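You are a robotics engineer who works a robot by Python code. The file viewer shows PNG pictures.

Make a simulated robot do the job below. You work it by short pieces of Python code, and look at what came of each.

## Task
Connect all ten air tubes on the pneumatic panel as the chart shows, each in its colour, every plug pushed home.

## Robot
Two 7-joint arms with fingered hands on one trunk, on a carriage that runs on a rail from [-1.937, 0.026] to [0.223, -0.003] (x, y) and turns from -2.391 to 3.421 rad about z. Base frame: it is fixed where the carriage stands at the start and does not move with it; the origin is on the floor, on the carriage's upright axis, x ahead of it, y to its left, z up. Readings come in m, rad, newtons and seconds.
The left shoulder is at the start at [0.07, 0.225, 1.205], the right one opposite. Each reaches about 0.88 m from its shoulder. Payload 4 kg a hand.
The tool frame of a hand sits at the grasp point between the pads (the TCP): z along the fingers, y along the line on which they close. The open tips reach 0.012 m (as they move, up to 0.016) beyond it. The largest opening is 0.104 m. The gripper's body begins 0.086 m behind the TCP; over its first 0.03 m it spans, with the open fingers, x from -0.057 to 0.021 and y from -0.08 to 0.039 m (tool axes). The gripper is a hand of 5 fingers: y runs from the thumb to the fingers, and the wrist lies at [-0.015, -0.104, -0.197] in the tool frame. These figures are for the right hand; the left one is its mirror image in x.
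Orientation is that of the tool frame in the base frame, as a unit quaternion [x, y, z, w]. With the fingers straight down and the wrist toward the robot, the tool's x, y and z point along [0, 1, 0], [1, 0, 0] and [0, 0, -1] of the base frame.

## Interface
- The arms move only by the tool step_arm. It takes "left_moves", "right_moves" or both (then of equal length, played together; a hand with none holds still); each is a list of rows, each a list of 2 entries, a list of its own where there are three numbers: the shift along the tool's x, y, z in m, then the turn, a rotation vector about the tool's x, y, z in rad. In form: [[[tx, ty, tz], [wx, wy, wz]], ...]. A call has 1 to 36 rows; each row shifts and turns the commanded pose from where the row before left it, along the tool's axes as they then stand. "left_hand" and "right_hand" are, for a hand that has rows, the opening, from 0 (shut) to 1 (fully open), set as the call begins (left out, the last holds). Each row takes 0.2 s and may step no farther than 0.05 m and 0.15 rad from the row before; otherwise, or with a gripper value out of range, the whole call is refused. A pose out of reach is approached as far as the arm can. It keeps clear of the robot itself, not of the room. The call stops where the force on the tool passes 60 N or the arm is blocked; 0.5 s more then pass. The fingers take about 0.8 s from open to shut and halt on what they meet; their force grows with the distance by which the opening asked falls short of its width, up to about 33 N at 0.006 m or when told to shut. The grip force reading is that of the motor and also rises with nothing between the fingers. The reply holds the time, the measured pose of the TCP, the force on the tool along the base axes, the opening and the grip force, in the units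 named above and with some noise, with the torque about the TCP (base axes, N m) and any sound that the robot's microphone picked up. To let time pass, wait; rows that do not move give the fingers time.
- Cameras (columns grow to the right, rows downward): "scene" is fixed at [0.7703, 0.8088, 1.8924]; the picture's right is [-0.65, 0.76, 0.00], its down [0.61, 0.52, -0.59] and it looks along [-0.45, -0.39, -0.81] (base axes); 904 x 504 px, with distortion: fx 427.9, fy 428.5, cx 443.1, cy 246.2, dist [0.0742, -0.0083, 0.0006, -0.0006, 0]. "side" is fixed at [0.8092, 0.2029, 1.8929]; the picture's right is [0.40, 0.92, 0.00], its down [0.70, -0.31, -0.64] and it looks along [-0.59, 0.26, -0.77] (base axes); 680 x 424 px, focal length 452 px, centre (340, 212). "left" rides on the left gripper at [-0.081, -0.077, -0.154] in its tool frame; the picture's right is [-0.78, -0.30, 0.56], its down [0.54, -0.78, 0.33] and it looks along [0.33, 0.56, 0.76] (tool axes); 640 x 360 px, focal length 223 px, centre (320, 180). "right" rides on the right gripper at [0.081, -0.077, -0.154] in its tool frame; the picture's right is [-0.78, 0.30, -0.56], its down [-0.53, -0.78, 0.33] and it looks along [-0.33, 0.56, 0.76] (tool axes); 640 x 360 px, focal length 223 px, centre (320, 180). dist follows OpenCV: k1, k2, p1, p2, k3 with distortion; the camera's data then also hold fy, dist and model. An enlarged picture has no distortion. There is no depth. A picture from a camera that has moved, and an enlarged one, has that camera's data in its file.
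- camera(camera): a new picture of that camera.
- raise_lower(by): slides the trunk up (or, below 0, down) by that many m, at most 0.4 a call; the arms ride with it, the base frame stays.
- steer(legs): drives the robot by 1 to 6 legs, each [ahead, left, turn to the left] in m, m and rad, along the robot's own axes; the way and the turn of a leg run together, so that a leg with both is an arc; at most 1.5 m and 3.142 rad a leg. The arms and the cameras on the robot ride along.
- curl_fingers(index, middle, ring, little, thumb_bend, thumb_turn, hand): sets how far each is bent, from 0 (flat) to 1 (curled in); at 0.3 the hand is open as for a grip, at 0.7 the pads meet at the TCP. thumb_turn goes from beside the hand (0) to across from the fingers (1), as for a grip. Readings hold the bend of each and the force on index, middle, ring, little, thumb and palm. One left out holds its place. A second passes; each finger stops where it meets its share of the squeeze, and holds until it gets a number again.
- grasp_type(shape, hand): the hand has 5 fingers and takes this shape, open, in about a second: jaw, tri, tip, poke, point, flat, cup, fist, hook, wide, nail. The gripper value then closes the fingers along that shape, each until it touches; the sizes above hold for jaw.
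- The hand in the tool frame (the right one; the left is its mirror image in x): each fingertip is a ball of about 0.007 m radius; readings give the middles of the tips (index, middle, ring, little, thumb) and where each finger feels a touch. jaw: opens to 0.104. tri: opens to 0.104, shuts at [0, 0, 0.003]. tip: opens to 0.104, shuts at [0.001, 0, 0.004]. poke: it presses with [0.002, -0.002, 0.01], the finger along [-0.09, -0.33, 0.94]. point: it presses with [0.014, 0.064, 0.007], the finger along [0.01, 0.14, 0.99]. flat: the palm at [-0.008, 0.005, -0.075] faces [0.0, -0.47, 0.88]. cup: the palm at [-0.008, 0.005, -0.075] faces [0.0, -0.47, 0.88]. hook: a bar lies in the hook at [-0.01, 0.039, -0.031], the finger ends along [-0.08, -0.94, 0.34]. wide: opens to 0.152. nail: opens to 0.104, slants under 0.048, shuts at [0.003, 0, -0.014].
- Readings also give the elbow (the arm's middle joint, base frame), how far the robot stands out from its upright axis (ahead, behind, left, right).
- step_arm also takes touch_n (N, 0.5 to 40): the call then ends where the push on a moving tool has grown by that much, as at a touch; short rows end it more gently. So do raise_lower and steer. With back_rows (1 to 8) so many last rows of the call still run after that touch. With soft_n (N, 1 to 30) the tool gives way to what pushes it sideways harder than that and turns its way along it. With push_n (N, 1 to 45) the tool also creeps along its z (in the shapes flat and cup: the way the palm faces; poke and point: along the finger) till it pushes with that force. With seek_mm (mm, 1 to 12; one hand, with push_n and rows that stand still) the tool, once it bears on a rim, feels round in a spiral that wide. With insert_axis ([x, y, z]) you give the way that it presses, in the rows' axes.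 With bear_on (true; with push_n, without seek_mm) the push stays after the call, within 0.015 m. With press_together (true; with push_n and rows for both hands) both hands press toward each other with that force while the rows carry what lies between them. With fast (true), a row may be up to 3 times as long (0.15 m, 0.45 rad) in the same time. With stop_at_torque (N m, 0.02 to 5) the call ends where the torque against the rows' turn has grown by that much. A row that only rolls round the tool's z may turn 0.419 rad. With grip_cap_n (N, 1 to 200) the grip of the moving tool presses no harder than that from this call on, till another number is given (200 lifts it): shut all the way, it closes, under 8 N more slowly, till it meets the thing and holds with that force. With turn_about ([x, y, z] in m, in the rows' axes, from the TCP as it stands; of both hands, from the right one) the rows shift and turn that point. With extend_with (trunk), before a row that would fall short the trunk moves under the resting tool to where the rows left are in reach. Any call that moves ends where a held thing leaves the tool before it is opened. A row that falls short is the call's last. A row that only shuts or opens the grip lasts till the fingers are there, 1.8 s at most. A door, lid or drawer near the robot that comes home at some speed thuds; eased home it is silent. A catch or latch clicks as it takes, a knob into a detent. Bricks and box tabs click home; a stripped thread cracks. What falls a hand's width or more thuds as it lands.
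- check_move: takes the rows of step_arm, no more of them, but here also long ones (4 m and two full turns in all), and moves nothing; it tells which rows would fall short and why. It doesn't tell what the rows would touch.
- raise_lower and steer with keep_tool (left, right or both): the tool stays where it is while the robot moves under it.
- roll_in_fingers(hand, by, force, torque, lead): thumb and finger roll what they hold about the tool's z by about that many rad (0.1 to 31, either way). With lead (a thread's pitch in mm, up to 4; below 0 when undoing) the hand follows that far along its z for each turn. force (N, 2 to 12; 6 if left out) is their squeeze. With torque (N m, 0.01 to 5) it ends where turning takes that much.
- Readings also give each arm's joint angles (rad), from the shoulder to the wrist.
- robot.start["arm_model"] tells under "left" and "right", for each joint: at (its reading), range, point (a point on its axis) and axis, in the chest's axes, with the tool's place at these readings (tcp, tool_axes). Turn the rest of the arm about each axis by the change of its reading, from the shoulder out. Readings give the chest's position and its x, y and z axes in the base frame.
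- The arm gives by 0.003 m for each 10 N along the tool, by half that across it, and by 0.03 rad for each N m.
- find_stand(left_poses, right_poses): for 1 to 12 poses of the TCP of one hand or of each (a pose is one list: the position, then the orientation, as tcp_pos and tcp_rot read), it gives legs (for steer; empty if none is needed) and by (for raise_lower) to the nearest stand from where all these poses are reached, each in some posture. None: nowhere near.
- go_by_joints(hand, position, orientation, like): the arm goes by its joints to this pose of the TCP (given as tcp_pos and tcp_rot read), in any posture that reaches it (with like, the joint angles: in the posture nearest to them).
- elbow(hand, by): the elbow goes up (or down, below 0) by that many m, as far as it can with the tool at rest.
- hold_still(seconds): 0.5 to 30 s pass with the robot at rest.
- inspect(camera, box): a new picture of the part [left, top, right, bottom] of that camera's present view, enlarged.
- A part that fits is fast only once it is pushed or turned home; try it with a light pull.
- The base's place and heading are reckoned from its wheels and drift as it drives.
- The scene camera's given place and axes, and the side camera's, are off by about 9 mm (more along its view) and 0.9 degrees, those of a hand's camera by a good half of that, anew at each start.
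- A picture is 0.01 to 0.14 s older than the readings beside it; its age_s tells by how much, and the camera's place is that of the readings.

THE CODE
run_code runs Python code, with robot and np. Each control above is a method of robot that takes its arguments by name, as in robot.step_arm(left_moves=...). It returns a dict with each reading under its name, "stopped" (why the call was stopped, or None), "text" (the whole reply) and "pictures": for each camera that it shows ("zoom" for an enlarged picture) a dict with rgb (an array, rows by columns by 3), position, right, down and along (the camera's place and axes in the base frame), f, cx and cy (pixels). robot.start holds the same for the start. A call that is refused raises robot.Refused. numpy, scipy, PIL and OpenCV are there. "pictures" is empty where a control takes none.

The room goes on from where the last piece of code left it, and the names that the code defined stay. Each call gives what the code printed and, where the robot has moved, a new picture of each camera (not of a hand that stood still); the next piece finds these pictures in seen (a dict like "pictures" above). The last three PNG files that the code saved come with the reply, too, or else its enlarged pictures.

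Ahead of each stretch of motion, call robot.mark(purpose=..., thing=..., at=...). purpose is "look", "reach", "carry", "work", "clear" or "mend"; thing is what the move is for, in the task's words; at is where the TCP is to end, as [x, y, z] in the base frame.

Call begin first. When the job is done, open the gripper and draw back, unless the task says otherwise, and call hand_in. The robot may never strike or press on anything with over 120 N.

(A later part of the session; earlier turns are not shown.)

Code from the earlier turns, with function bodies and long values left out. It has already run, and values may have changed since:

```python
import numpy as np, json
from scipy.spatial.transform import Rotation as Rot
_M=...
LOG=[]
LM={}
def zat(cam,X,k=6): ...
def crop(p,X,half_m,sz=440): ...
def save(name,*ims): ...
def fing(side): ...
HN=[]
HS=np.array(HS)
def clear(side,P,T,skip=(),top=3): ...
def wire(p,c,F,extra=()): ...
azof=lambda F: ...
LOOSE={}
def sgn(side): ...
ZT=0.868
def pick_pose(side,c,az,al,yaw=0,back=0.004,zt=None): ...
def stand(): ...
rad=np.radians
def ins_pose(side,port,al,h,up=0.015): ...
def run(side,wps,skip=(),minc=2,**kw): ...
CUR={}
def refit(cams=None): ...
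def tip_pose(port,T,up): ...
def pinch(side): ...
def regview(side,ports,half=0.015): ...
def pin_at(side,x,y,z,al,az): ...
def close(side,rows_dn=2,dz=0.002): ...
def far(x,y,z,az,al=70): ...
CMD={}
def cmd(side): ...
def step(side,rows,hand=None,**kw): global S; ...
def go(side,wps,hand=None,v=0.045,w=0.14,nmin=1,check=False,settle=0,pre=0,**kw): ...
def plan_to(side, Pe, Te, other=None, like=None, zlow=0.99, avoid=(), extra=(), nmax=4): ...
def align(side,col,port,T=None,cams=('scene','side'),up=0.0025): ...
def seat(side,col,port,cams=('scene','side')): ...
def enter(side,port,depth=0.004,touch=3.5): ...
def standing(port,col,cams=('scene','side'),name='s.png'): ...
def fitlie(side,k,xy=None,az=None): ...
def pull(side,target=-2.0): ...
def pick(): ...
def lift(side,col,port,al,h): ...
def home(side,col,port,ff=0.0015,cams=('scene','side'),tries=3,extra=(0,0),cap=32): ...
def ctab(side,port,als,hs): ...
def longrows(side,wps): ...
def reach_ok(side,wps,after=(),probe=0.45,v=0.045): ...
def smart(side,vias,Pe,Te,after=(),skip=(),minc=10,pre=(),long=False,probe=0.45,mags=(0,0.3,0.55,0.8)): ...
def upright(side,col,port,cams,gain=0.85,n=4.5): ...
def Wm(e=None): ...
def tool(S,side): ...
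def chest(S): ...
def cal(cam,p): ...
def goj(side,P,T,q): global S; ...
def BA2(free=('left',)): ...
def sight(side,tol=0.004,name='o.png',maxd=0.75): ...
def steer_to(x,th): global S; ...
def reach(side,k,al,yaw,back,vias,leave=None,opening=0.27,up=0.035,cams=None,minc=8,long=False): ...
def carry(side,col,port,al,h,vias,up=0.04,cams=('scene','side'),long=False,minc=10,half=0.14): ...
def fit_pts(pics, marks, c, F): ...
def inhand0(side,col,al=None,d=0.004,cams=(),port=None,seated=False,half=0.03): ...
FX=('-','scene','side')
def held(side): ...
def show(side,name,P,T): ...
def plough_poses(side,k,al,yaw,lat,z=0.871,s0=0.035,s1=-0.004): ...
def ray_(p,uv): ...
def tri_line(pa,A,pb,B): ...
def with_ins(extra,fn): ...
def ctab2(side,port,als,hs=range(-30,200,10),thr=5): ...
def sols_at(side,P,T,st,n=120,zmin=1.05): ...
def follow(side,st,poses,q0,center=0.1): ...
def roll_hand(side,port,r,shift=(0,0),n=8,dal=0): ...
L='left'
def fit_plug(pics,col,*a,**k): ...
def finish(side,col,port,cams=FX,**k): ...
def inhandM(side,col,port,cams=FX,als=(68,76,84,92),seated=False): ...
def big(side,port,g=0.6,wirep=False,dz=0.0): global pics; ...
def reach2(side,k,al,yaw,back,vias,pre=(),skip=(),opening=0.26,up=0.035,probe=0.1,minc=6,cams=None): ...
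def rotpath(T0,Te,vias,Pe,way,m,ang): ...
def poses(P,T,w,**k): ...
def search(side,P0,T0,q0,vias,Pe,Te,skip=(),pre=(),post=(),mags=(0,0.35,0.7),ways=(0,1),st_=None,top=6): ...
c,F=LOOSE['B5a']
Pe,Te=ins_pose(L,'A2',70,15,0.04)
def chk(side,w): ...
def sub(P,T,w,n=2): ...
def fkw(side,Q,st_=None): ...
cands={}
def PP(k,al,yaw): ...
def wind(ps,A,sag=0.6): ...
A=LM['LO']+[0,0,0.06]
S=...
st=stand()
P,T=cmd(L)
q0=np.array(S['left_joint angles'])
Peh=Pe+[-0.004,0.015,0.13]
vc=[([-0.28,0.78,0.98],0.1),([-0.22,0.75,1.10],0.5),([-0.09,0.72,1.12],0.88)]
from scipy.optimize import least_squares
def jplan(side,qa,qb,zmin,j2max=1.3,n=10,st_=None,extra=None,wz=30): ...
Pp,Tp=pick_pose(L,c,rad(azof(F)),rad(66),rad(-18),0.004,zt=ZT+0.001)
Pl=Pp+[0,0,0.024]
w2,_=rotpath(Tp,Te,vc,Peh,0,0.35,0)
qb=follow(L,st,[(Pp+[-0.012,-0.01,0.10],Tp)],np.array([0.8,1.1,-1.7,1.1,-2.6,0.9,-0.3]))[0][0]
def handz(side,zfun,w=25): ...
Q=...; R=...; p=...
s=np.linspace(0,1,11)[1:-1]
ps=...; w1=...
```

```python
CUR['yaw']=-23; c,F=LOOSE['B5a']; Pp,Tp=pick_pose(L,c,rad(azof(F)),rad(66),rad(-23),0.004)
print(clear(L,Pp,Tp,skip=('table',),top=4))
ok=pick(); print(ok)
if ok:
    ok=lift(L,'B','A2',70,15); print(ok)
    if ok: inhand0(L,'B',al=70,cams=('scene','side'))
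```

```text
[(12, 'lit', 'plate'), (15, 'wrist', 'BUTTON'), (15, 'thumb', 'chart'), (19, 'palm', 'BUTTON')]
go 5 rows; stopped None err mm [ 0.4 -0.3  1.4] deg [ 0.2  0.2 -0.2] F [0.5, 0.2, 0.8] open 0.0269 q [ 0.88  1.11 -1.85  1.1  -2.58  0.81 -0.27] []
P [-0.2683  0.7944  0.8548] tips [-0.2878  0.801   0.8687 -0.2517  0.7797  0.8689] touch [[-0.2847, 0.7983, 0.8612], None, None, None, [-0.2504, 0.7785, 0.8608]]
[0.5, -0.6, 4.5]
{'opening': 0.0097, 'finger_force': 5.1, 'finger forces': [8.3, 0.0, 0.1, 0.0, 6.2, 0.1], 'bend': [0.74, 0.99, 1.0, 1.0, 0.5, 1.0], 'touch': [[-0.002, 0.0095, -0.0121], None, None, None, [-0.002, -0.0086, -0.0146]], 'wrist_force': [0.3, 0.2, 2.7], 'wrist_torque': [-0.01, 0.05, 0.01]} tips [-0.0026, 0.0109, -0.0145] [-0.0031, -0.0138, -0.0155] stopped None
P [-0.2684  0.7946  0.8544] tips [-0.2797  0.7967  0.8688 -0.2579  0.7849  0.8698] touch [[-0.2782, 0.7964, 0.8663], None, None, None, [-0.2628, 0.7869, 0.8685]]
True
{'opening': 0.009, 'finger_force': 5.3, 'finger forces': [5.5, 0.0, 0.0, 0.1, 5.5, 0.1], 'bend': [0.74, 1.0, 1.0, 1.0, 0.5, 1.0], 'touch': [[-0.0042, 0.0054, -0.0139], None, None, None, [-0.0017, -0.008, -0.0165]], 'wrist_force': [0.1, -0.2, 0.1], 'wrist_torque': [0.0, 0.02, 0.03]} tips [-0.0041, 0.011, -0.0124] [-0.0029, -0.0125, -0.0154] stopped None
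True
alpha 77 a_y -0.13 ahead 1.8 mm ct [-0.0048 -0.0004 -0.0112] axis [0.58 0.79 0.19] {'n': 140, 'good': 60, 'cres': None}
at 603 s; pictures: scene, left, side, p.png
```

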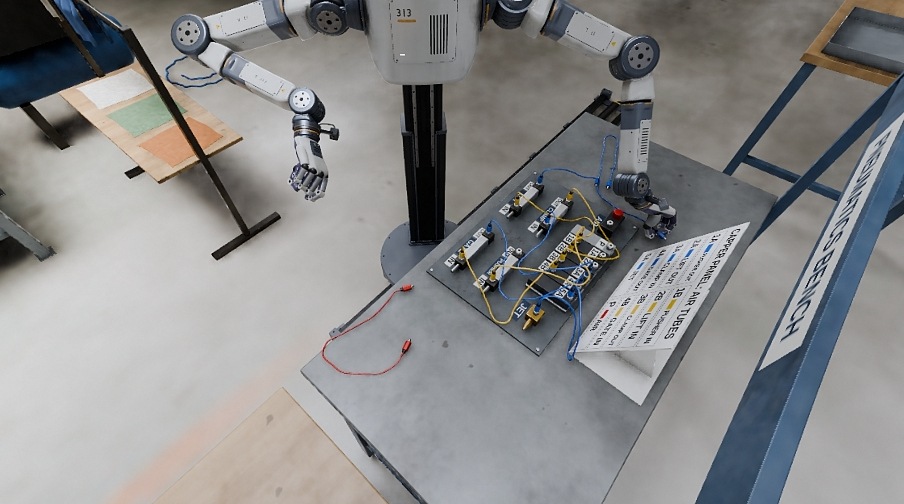

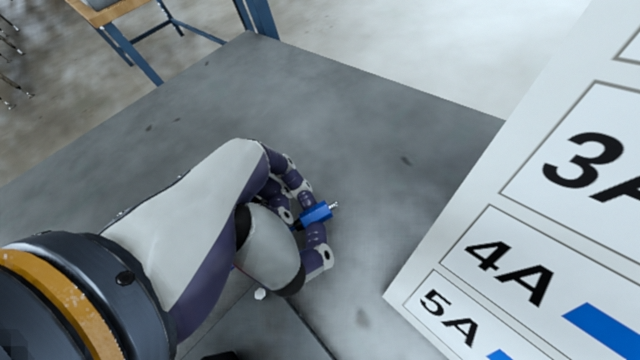

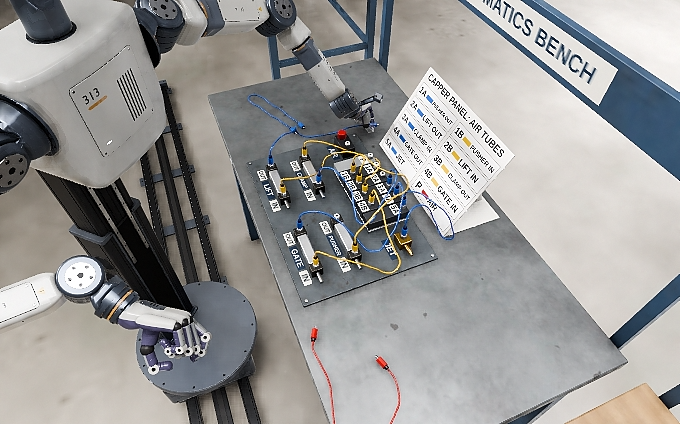

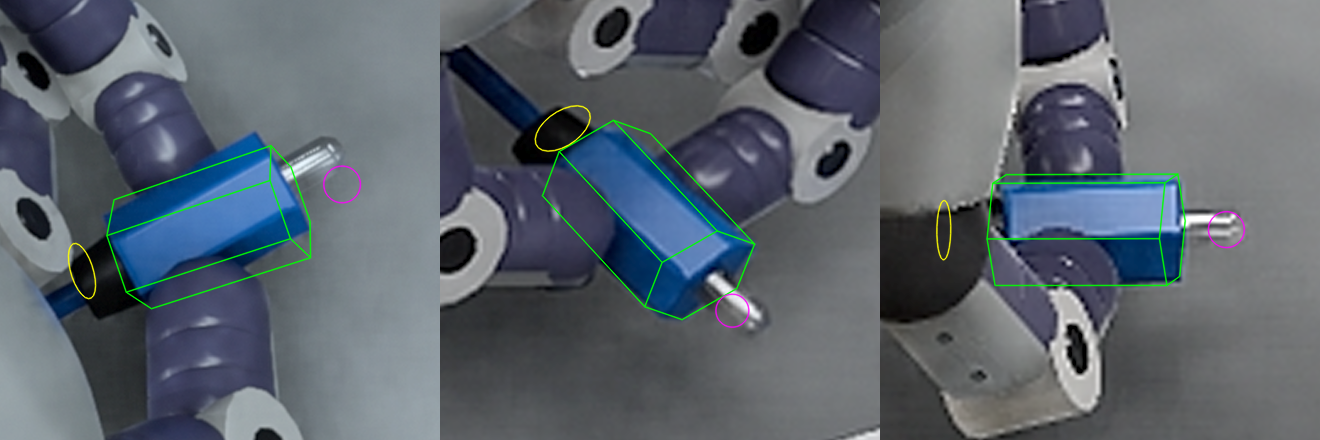

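```python
c_,F_=inhandM(L,'B',None,cams=FX,als=(68,76,84))
X=LM['A2']+[-0.04,-0.02,0.02]; save('t.png',*[wire(crop(zat(k,X,3),X,0.13,800),LM['A2']+[0,0,0.0125],np.array([[1,0,0],[0,-1,0],[0,0,-1.]]),[LM['A2'],LM['A1'],LM['P']]) for k in('scene','side')])
```

```text
alpha 73 a_y 0.01 ahead 3.0 mm ct [-0.0063 -0.0024 -0.0125] axis [0.47 0.88 0.12] {'n': 110, 'good': 64, 'cres': None}
at 603 s; pictures: p.png, t.png
```

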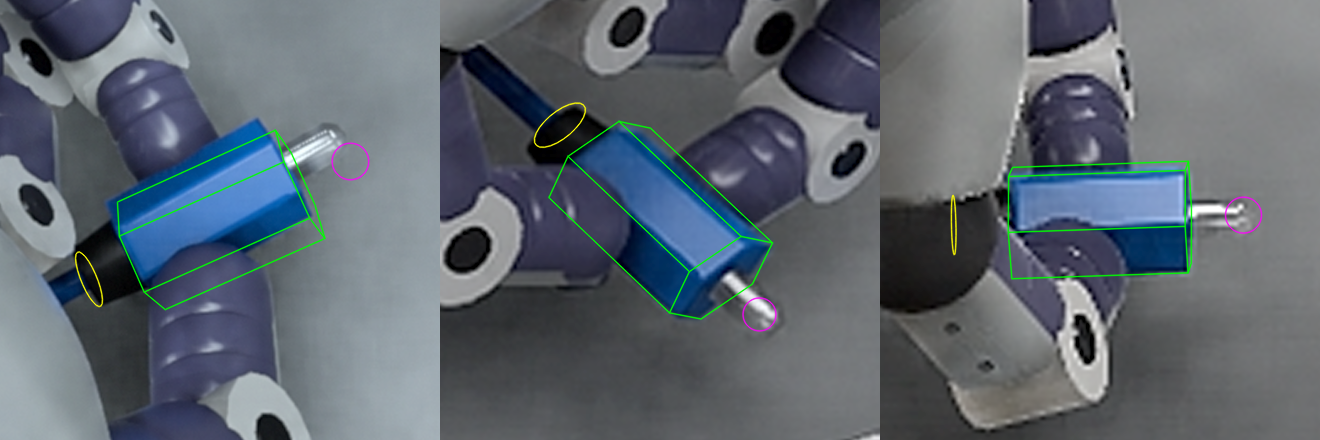

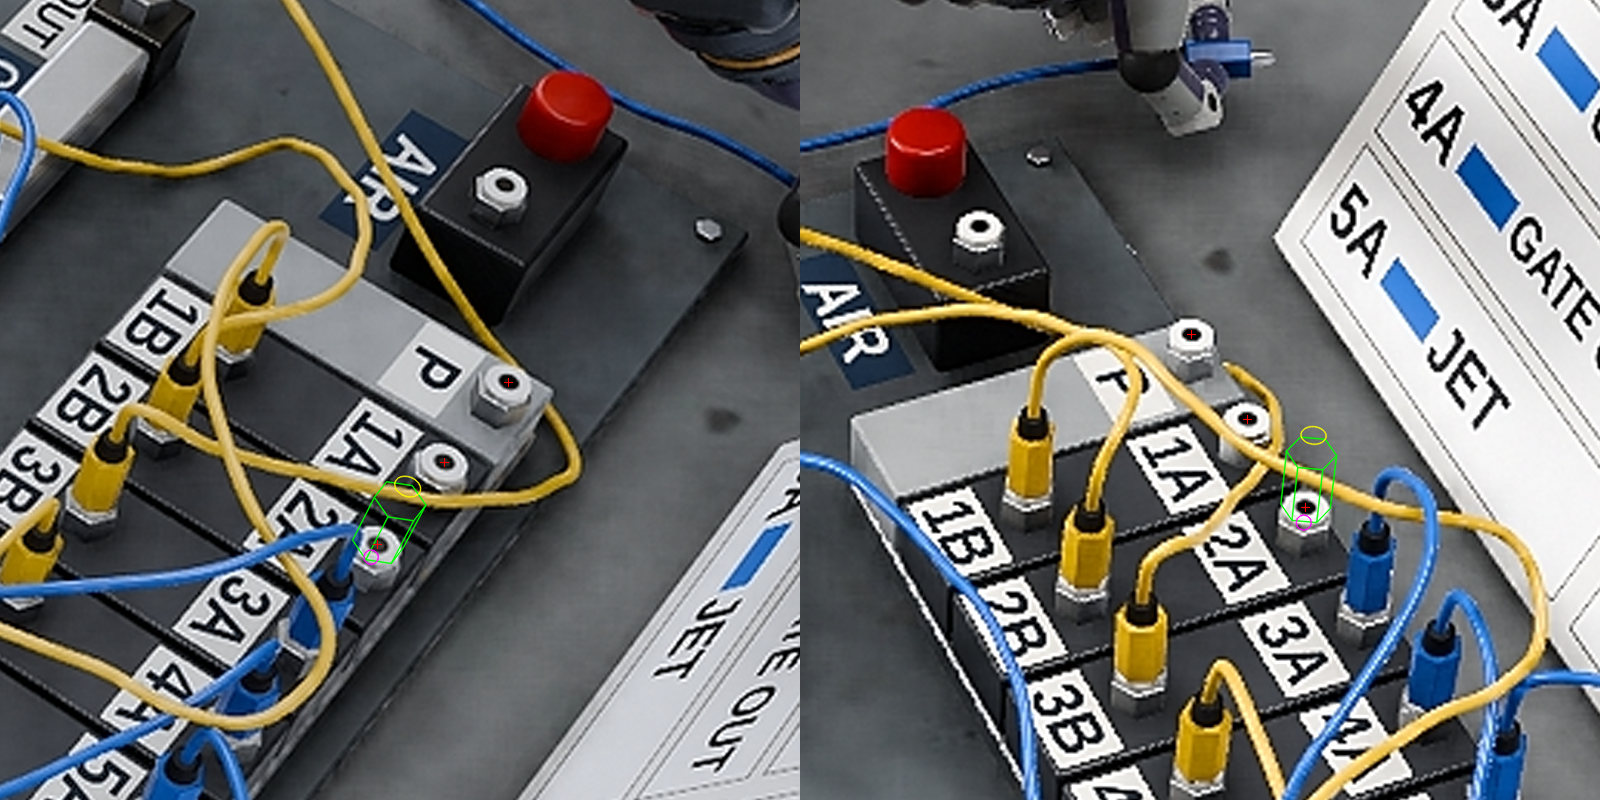

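```python
P,T=cmd(L); q0=np.array(S['left_joint angles']); st=stand()
Pe,Te=ins_pose(L,'A2',71,15,0.04); Peh=Pe+[-0.004,0.014,0.125]
vc=[([-0.275,0.775,0.98],0.1),([-0.22,0.745,1.10],0.5),([-0.09,0.725,1.13],0.88)]
for m,ang in ((0,0),(0.2,0),(0.35,0)):
    w2,_=rotpath(T,Te,vc,Peh,0,m,rad(ang)); ps=poses(P,T,w2)
    print(m,len(ps),[clear(L,p_,t_,('A2',),1)[0] for p_,t_ in ps[::3]],reach_ok(L,w2,probe=0.3)); print(wind(ps,A))
print([clear(L,Peh-[0,0,z],Te,('A2',),2) for z in (0.05,0.09)], [round(np.linalg.norm(p_-A),2) for p_,_ in ps[::3]])
```

```text
0 21 [(37, 'thumb', 'chart'), (88, 'thumb', 'chart'), (111, 'thumb', 'chart'), (123, 'thumb', 'chart'), (114, 'cam', 'chart'), (110, 'cam', 'chart'), (97, 'cam', 'chart')] (True, 'every row is in reach')
-32/6 -18/20 0/29 20/36 44/37 66/35 86/28 105/19 122/8 137/-4 148/-16
0.2 21 [(38, 'thumb', 'chart'), (89, 'thumb', 'chart'), (111, 'thumb', 'chart'), (125, 'thumb', 'chart'), (132, 'thumb', 'chart'), (128, 'cam', 'chart'), (105, 'cam', 'chart')] (True, 'every row is in reach')
-32/6 -17/21 1/28 22/32 44/30 64/25 83/20 102/13 120/4 137/-5 148/-16
0.35 21 [(38, 'thumb', 'chart'), (90, 'thumb', 'chart'), (112, 'thumb', 'chart'), (125, 'thumb', 'chart'), (134, 'thumb', 'chart'), (138, 'thumb', 'chart'), (111, 'cam', 'chart')] (True, 'every row is in reach')
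-32/6 -16/21 3/27 24/29 45/25 63/19 82/14 100/8 119/1 137/-6 148/-16
[[(58, 'wrist', 'chart'), (64, 'cam', 'chart')], [(39, 'wrist', 'chart'), (45, 'idx', 'A3*')]] [np.float64(0.39), np.float64(0.37), np.float64(0.36), np.float64(0.36), np.float64(0.36), np.float64(0.36), np.float64(0.37)]
at 603 s; pictures: scene, side
```

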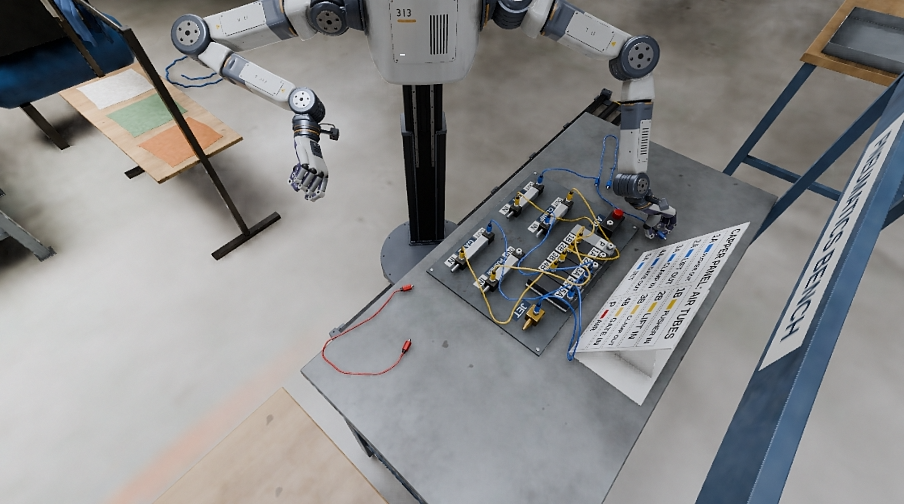

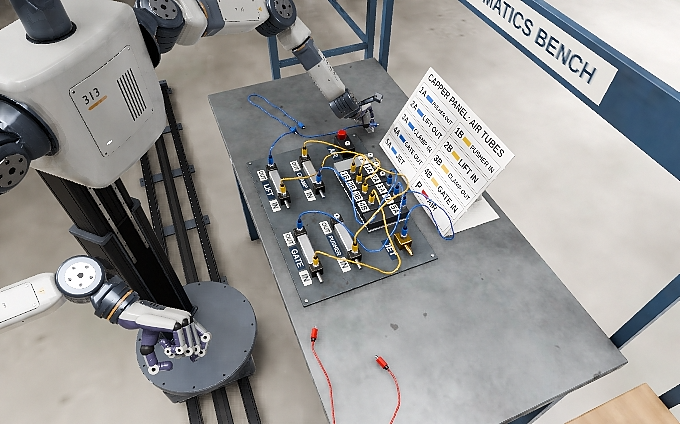

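```python
vc=[([-0.28,0.775,1.0],0.08),([-0.25,0.745,1.16],0.4),([-0.13,0.73,1.22],0.75),([-0.015,0.72,1.18],0.97)]
w2,_=rotpath(T,Te,vc,Peh,0,0.2,0); ps=poses(P,T,w2); ok,t=reach_ok(L,w2,probe=0.2); print(len(ps),t,min(clear(L,p_,t_,('A2',),1)[0] for p_,t_ in ps),max(np.linalg.norm(p_-A) for p_,_ in ps))
if ok:
    go(L,w2,hand=0,grip_cap_n=24,settle=1); fing(L); print(held(L))
    X=np.array([-0.1,0.6,0.98]); save('t.png',*[crop(zat(k,X,2),X,0.25,800) for k in('scene','side')])
```

```text
24 every row is in reach (37, 'thumb', 'chart') 0.42002901219803995
go 25 rows; stopped None err mm [-0.3 -0.4  0.1] deg [ 0.1 -0.4 -0.2] F [-0.1, 0.3, -0.2] open 0.006 q [ 0.98  1.13 -1.48  0.87 -0.09  1.39 -0.27] []
{'opening': 0.006, 'finger_force': 10.9, 'finger forces': [12.5, 0.0, 0.0, 0.0, 12.6, 0.0], 'bend': [0.74, 1.0, 1.0, 1.0, 0.5, 1.0], 'touch': [[-0.0033, 0.0049, -0.0133], None, None, None, [-0.0013, -0.0084, -0.0145]], 'wrist_force': [-0.1, 0.3, -0.2], 'wrist_torque': [0.04, 0.02, 0.03]} tips [-0.0026, 0.0097, -0.0128] [-0.002, -0.0127, -0.0149] stopped None
True
at 608 s; pictures: scene, left, side, t.png
```

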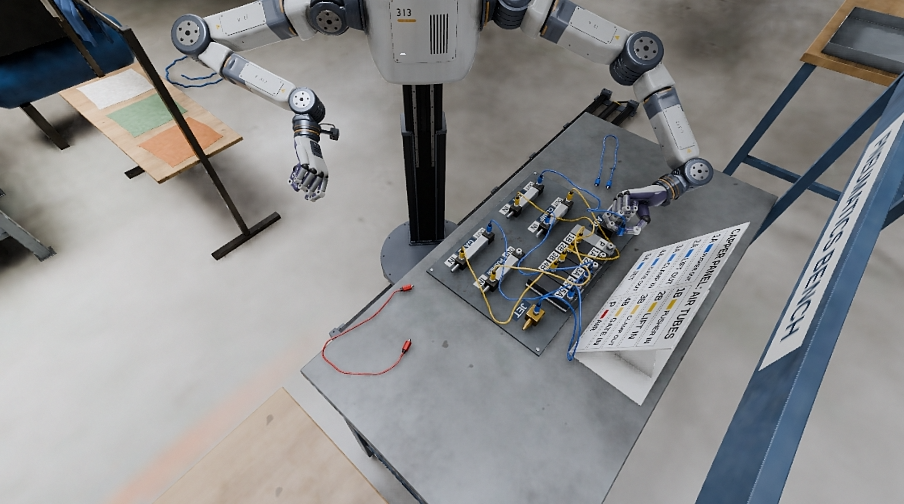

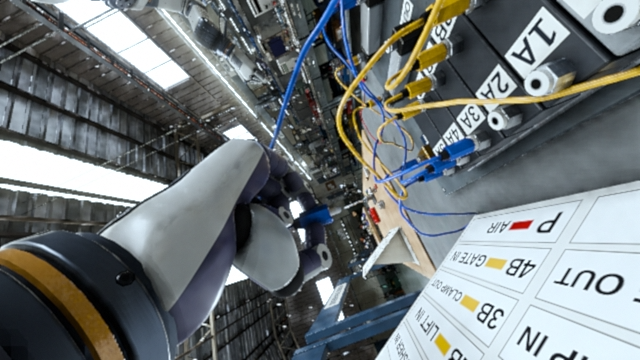

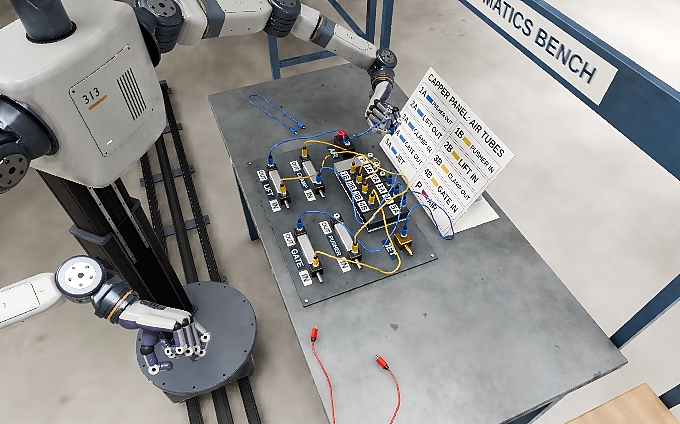

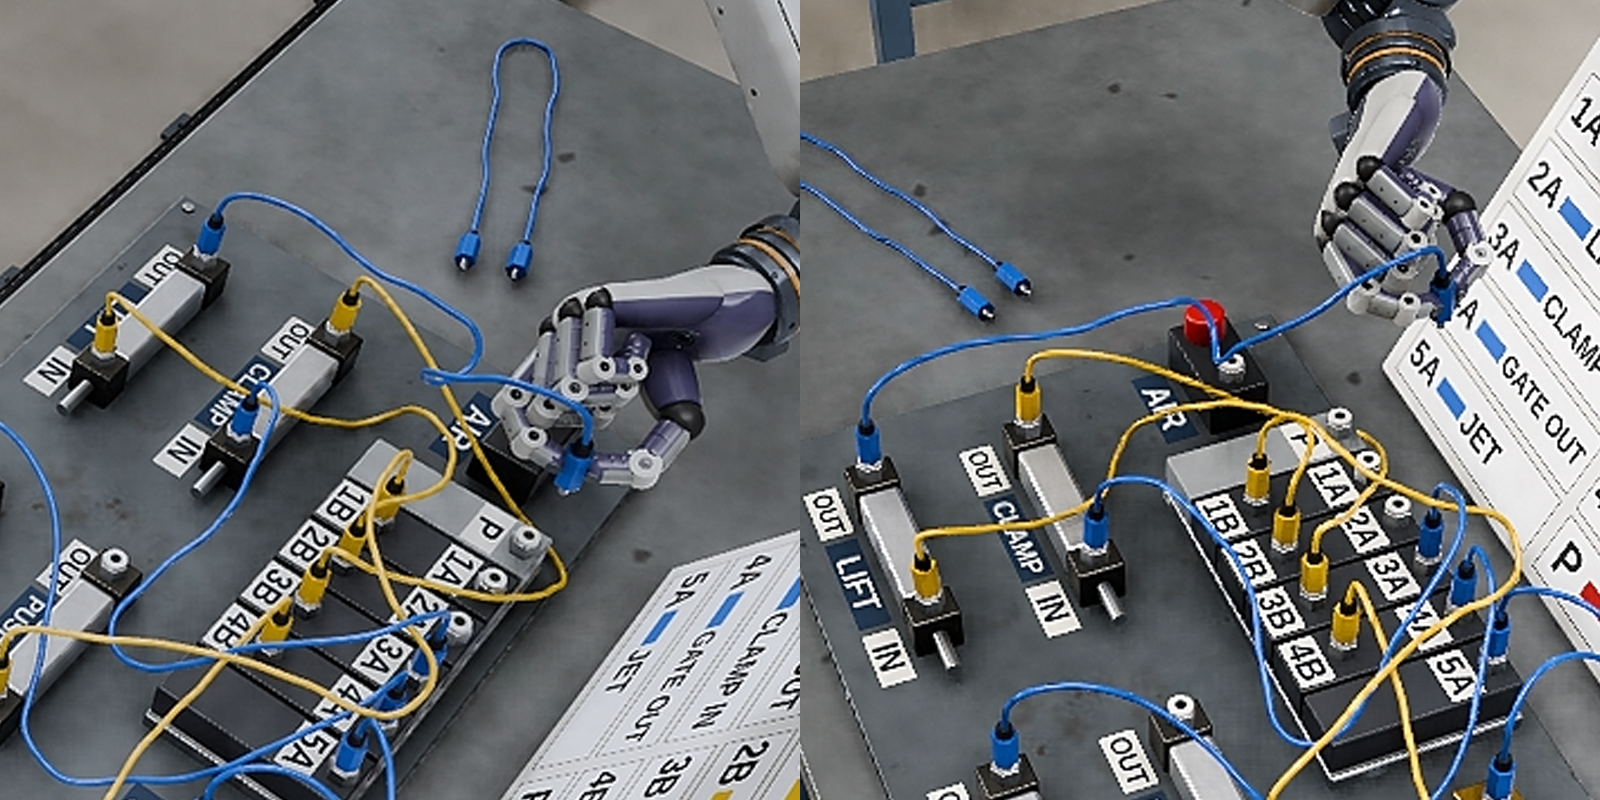

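```python
S=robot.raise_lower(by=-0.09); LOG.append(S); CMD.clear(); print(S['stopped'],S['left_wrist_force'],tool(S,L)[0]-Pe)
if not S['stopped'] and held(L):
    ok=run(L,[(Pe+[-0.002,0.006,0.014],Te),(Pe,Te)],skip=('A2',),v=0.015,settle=1); fing(L)
    X=LM['A2']+[-0.05,-0.015,0.02]; save('t.png',*[crop(zat(k,X,3),X,0.14,700) for k in('scene','side')])
    inhandM(L,'B','A2',cams=FX,als=(68,76,84))
```

```text
None [-0.3, -0.2, 0.0] [-0.0034  0.0131  0.0368]
39:wrist/chart 30:idx/B2* 18:idx/B2* 13:idx/B2*
go 5 rows; stopped None err mm [-1.2  1.2 -0.8] deg [-0.2  0.1 -0. ] F [0.2, -0.2, -0.2] open 0.0061 q [ 0.91  1.09 -1.47  0.85 -0.08  1.37 -0.32] []
{'opening': 0.0061, 'finger_force': 10.4, 'finger forces': [12.4, 0.0, 0.0, 0.0, 12.3, 0.0], 'bend': [0.75, 1.0, 1.0, 1.0, 0.5, 1.0], 'touch': [[-0.0026, 0.0056, -0.0136], None, None, None, [-0.0018, -0.0086, -0.0156]], 'wrist_force': [0.2, -0.2, -0.2], 'wrist_torque': [0.03, -0.02, -0.02]} tips [-0.0026, 0.0097, -0.0128] [-0.002, -0.0127, -0.0149] stopped None
alpha 67 a_y -0.06 ahead 5.6 mm ct [-0.007  -0.0019 -0.0106] axis [ 0.05  0.07 -1.  ] {'n': 121, 'good': 77, 'cres': 0.3}
   centre [ 0.5  3.1 33.7] tip [ 1.6  4.6 11.8] pinch [-0.9  2.3 39.2]
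at 614 s; pictures: scene, right, left, side, t.png, p.png
```

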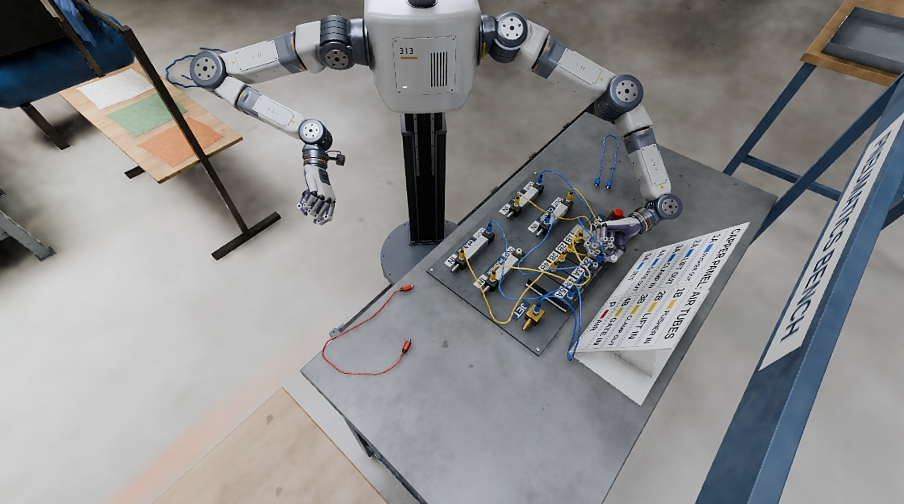

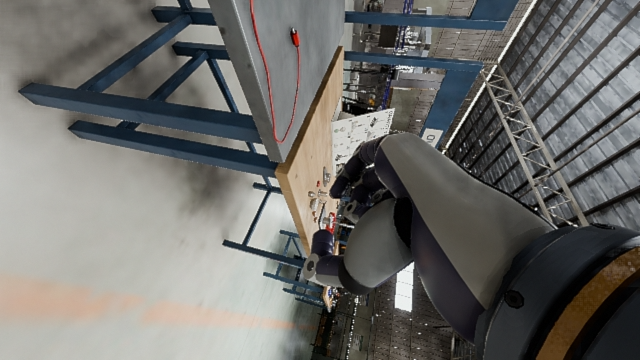

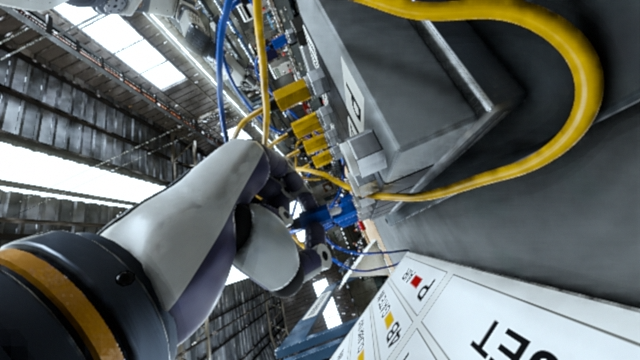

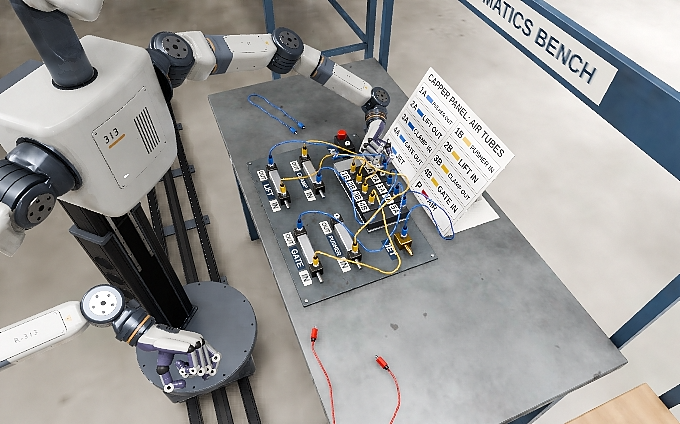

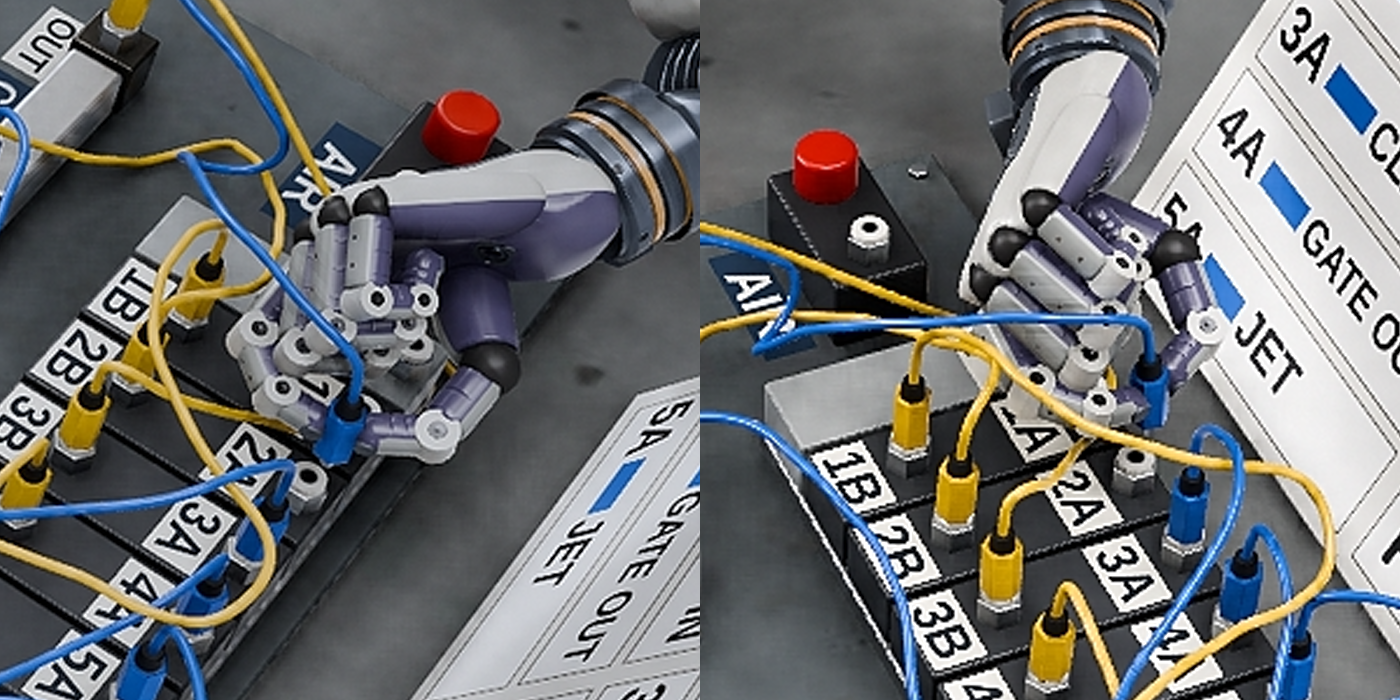

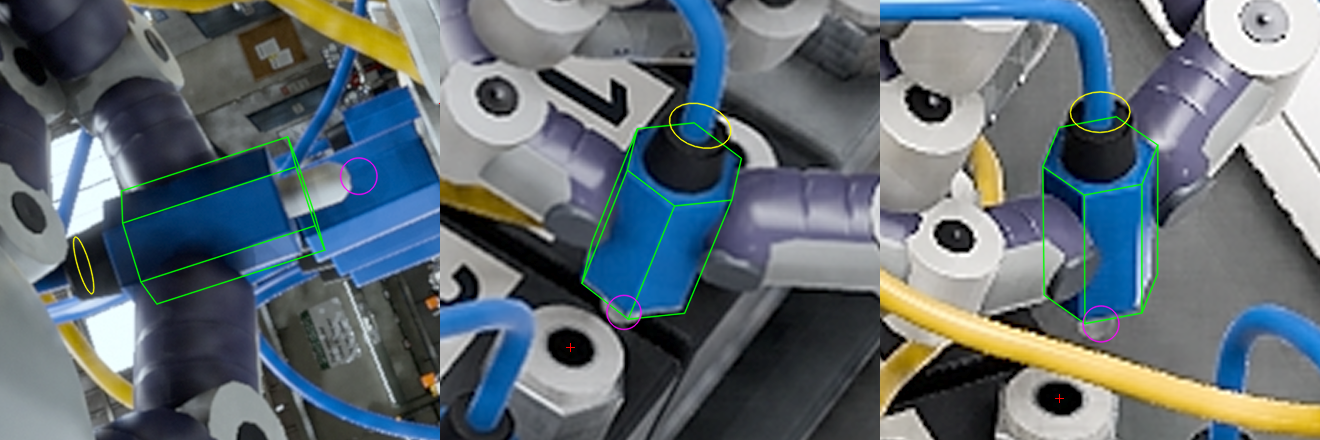

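```python
T=cmd(L)[1]; print(clear(L,*tip_pose('A2',T,-0.010),skip=('A2',),top=4))
c,F=align(L,'B','A2',cams=FX)
```

```text
[(7, 'idx', 'B2*'), (11, 'idx', 'B1*'), (12, 'palm', 'B1*'), (18, 'thumb', 'A1')]
go 4 rows; stopped None err mm [-0.8  2.1  0.5] deg [-0.1  0.1 -0. ] F [1.0, 0.1, 0.5] open 0.0061 q [ 0.89  1.08 -1.47  0.84 -0.07  1.37 -0.34] []
alpha 68 a_y -0.06 ahead 6.0 mm ct [-0.0074 -0.0007 -0.0103] axis [ 0.03  0.06 -1.  ] {'n': 116, 'good': 66, 'cres': 0.0}
   centre [-1.5 -0.6 24.5] tip [-0.8  0.7  2.5] pinch [-3.3 -0.2 30.4]
at 615 s; pictures: scene, left, side, p.png
```

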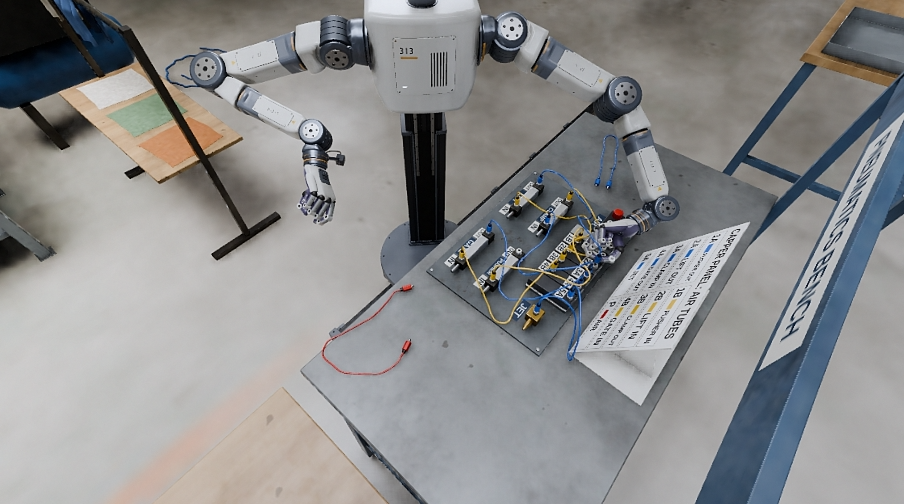

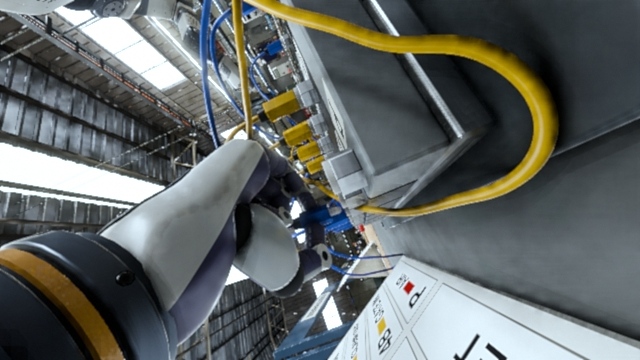

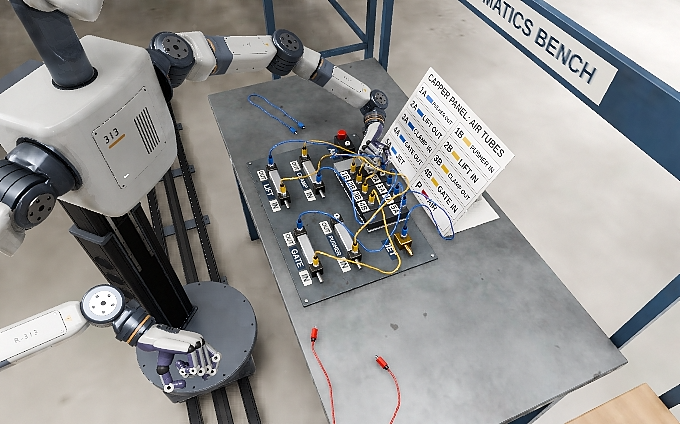

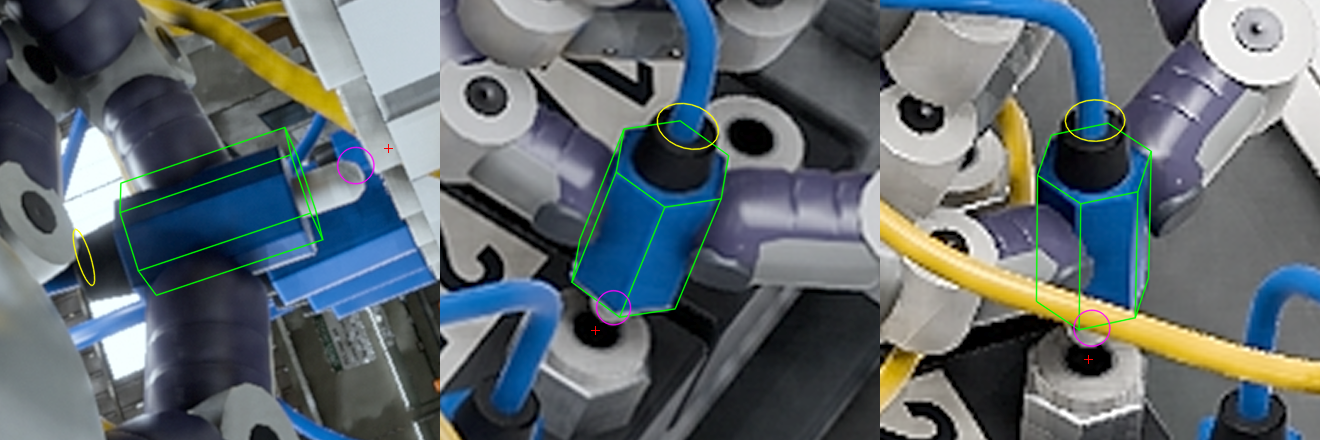

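```python
ok=seat(L,'B','A2',cams=FX); print(ok)
```

```text
enter touch tip [ 0.1 -2.4 -3.5] F [1.1, 0.9, 1.1] [17.6, 0.0, 0.0, 0.1, 17.0, 0.0]
alpha 64 a_y -0.10 ahead 4.3 mm ct [-0.006  -0.0018 -0.0104] axis [ 0.1   0.13 -0.99] {'n': 118, 'good': 64, 'cres': 0.2}
   centre [-0.5 -2.6 19.8] tip [ 1.6  0.2 -1.9] pinch [-2.8 -2.9 23.9]
None [-0.2, -1.9, 3.8]
alpha 69 a_y -0.04 ahead 4.0 mm ct [-0.0062 -0.0009 -0.0114] axis [ 0.03  0.04 -1.  ] {'n': 121, 'good': 79, 'cres': -0.0}
   centre [-0.4 -0.4 19. ] tip [ 0.2  0.6 -2.9] pinch [-1.9  0.5 23. ]
True
at 618 s; pictures: scene, left, side, p.png
```

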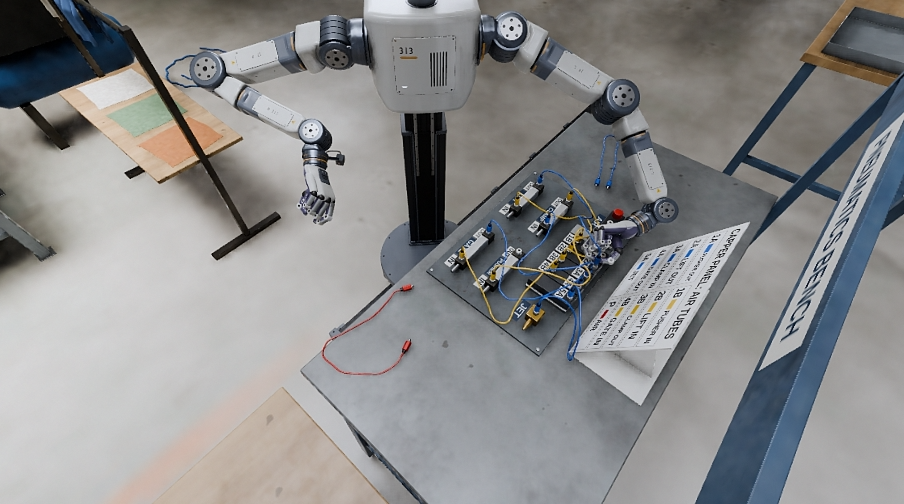

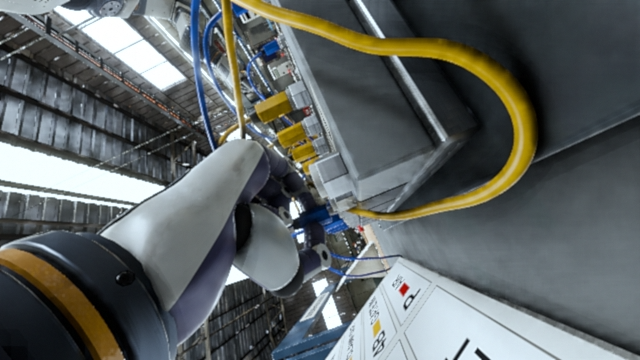

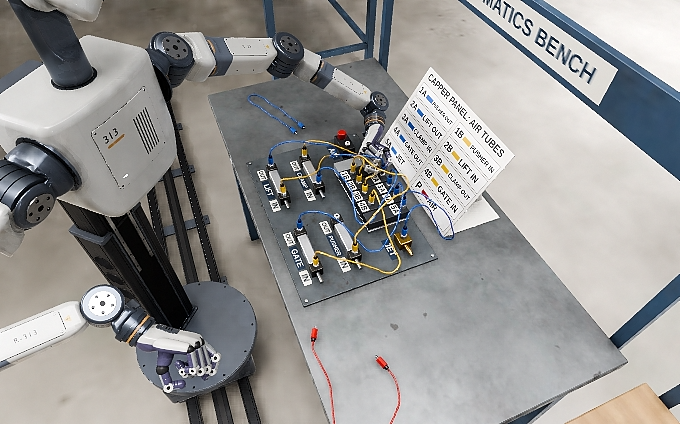

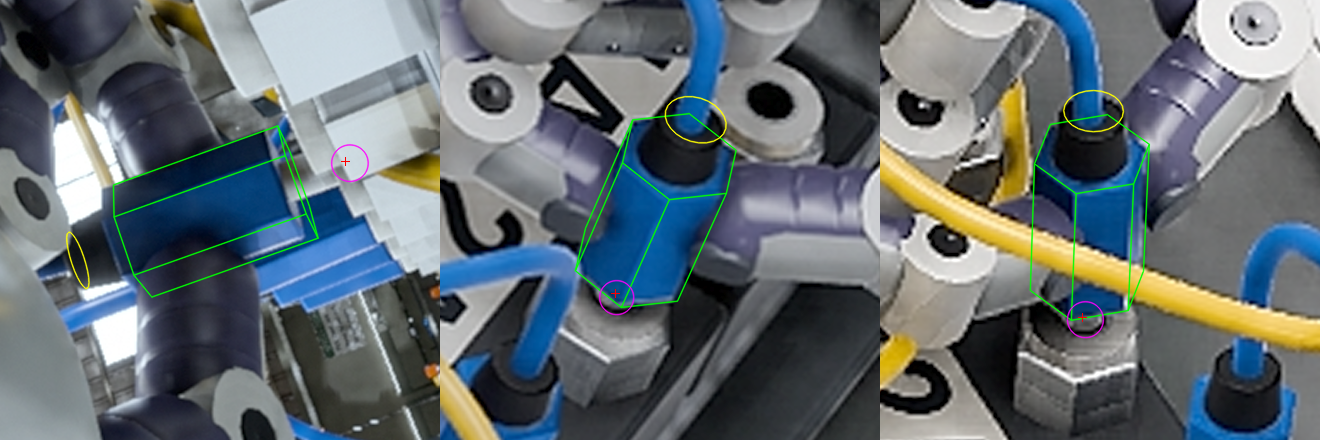

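```python
sn=finish(L,'B','A2'); print(sn)
```

```text
push None [1.1, -5.9, 21.5] [32.7, 0.0, 0.0, 0.0, 29.4, 0.1] 0.0051 pinch off [ 0.2 -1.7 19.4] []
alpha 71 a_y -0.13 ahead 3.0 mm ct [-0.0034  0.0003 -0.0133] axis [-0.02  0.12 -0.99] {'n': 110, 'good': 71, 'cres': 0.0}
   centre [ 0.9 -2.2 16.3] tip [ 0.4  0.4 -5.5] pinch [ 0.2 -1.7 19.4]
{'opening': 0.0051, 'finger_force': 32.3, 'finger forces': [32.7, 0.0, 0.0, 0.0, 29.4, 0.1], 'bend': [0.75, 1.0, 1.0, 1.0, 0.5, 1.0], 'touch': [[-0.0028, 0.0071, -0.0141], None, None, None, [0.001, -0.0071, -0.014]], 'wrist_force': [1.1, -5.9, 21.5], 'wrist_torque': [-0.18, 0.25, 0.1]} tips [-0.0033, 0.0109, -0.0129] [0.0019, -0.0115, -0.0167] stopped None
False
at 620 s; pictures: scene, left, side, p.png
```

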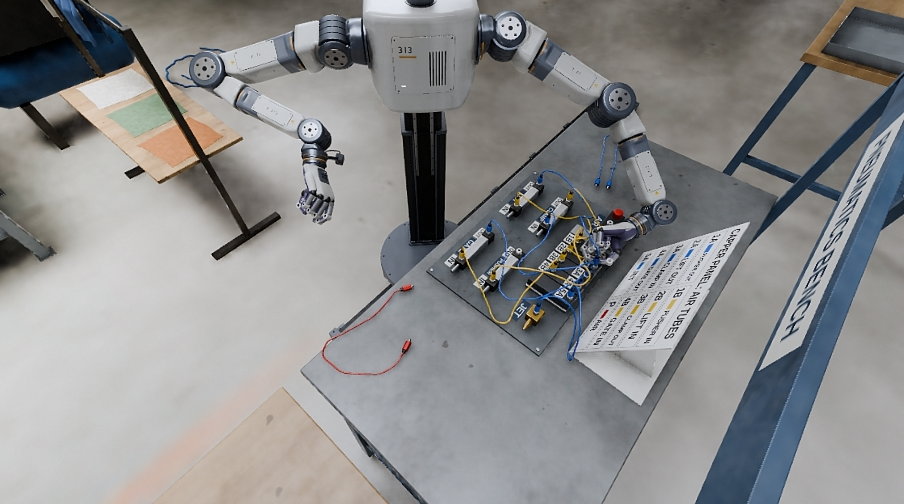

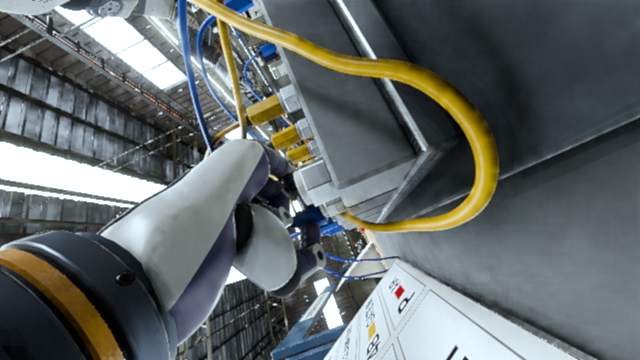

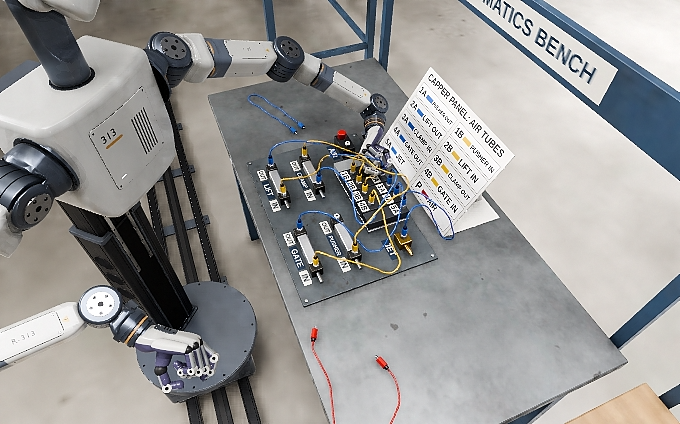

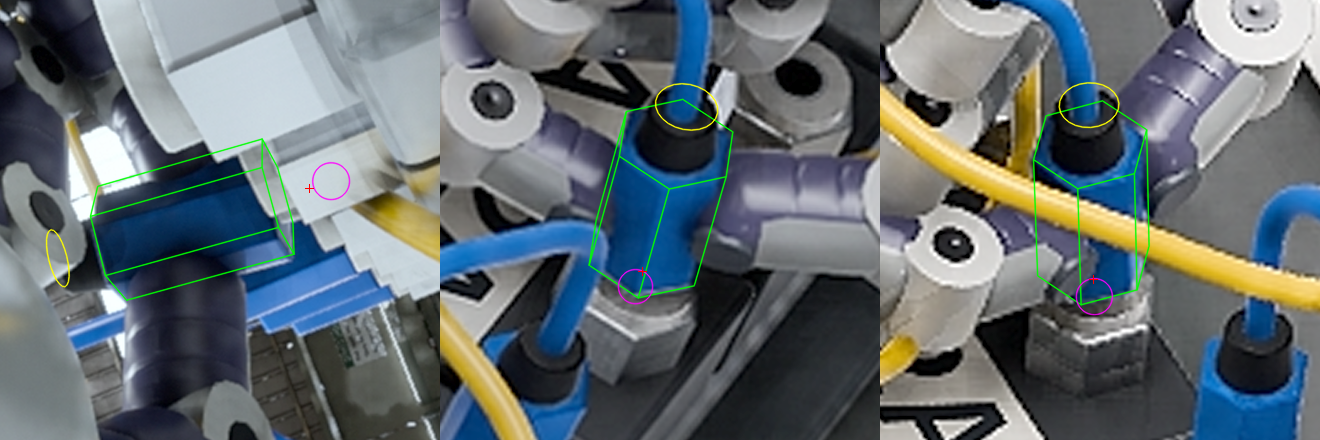

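```python
P,T=tool(S,L); X0=LM['A2']-[0,0,0.002]; ax=np.cross([0,0,1.],np.r_[T[:2,1],0]); ax/=-np.linalg.norm(ax); yv=T[:,1]
print(T.round(2),ax,clear(L,P,T,('A2',),4))
for r in (0.1,0.15,0.2):
    for d in (0,0.06,-0.06):
        Rr=Rot.from_rotvec(ax*r+yv*d).as_matrix(); P2=X0+Rr@(P-X0)-[0,0,0.004]; T2=Rr@T
        print(r,d,round(np.degrees(np.arccos(-T2[2,2]))),clear(L,P2,T2,('A2',),3))
```

```text
[[ 0.31  0.26  0.92]
 [ 0.09 -0.97  0.24]
 [ 0.95  0.01 -0.32]] [-0.9663 -0.2575  0.    ] [(9, 'idx', 'B2*'), (13, 'idx', 'B1*'), (14, 'palm', 'B1*'), (18, 'cam', 'plate')]
0.1 0 71 [(6, 'cam', 'plate'), (11, 'wrist', 'chart'), (11, 'idx', 'B2*')]
0.1 0.06 75 [(-3, 'cam', 'plate'), (7, 'cam', 'table'), (8, 'wrist', 'chart')]
0.1 -0.06 68 [(12, 'idx', 'B2*'), (14, 'thumb', 'manifold'), (14, 'wrist', 'chart')]
0.15 0 71 [(2, 'cam', 'plate'), (5, 'wrist', 'chart'), (13, 'idx', 'B2*')]
0.15 0.06 75 [(-7, 'cam', 'plate'), (3, 'wrist', 'chart'), (3, 'cam', 'table')]
0.15 -0.06 68 [(8, 'wrist', 'chart'), (12, 'cam', 'plate'), (13, 'thumb', 'manifold')]
0.2 0 72 [(-2, 'cam', 'plate'), (0, 'wrist', 'chart'), (9, 'cam', 'table')]
0.2 0.06 75 [(-11, 'cam', 'plate'), (-3, 'wrist', 'chart'), (-1, 'cam', 'table')]
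0.2 -0.06 68 [(2, 'wrist', 'chart'), (8, 'cam', 'plate'), (12, 'thumb', 'manifold')]
at 620 s; pictures: none, as the robot has not moved
```

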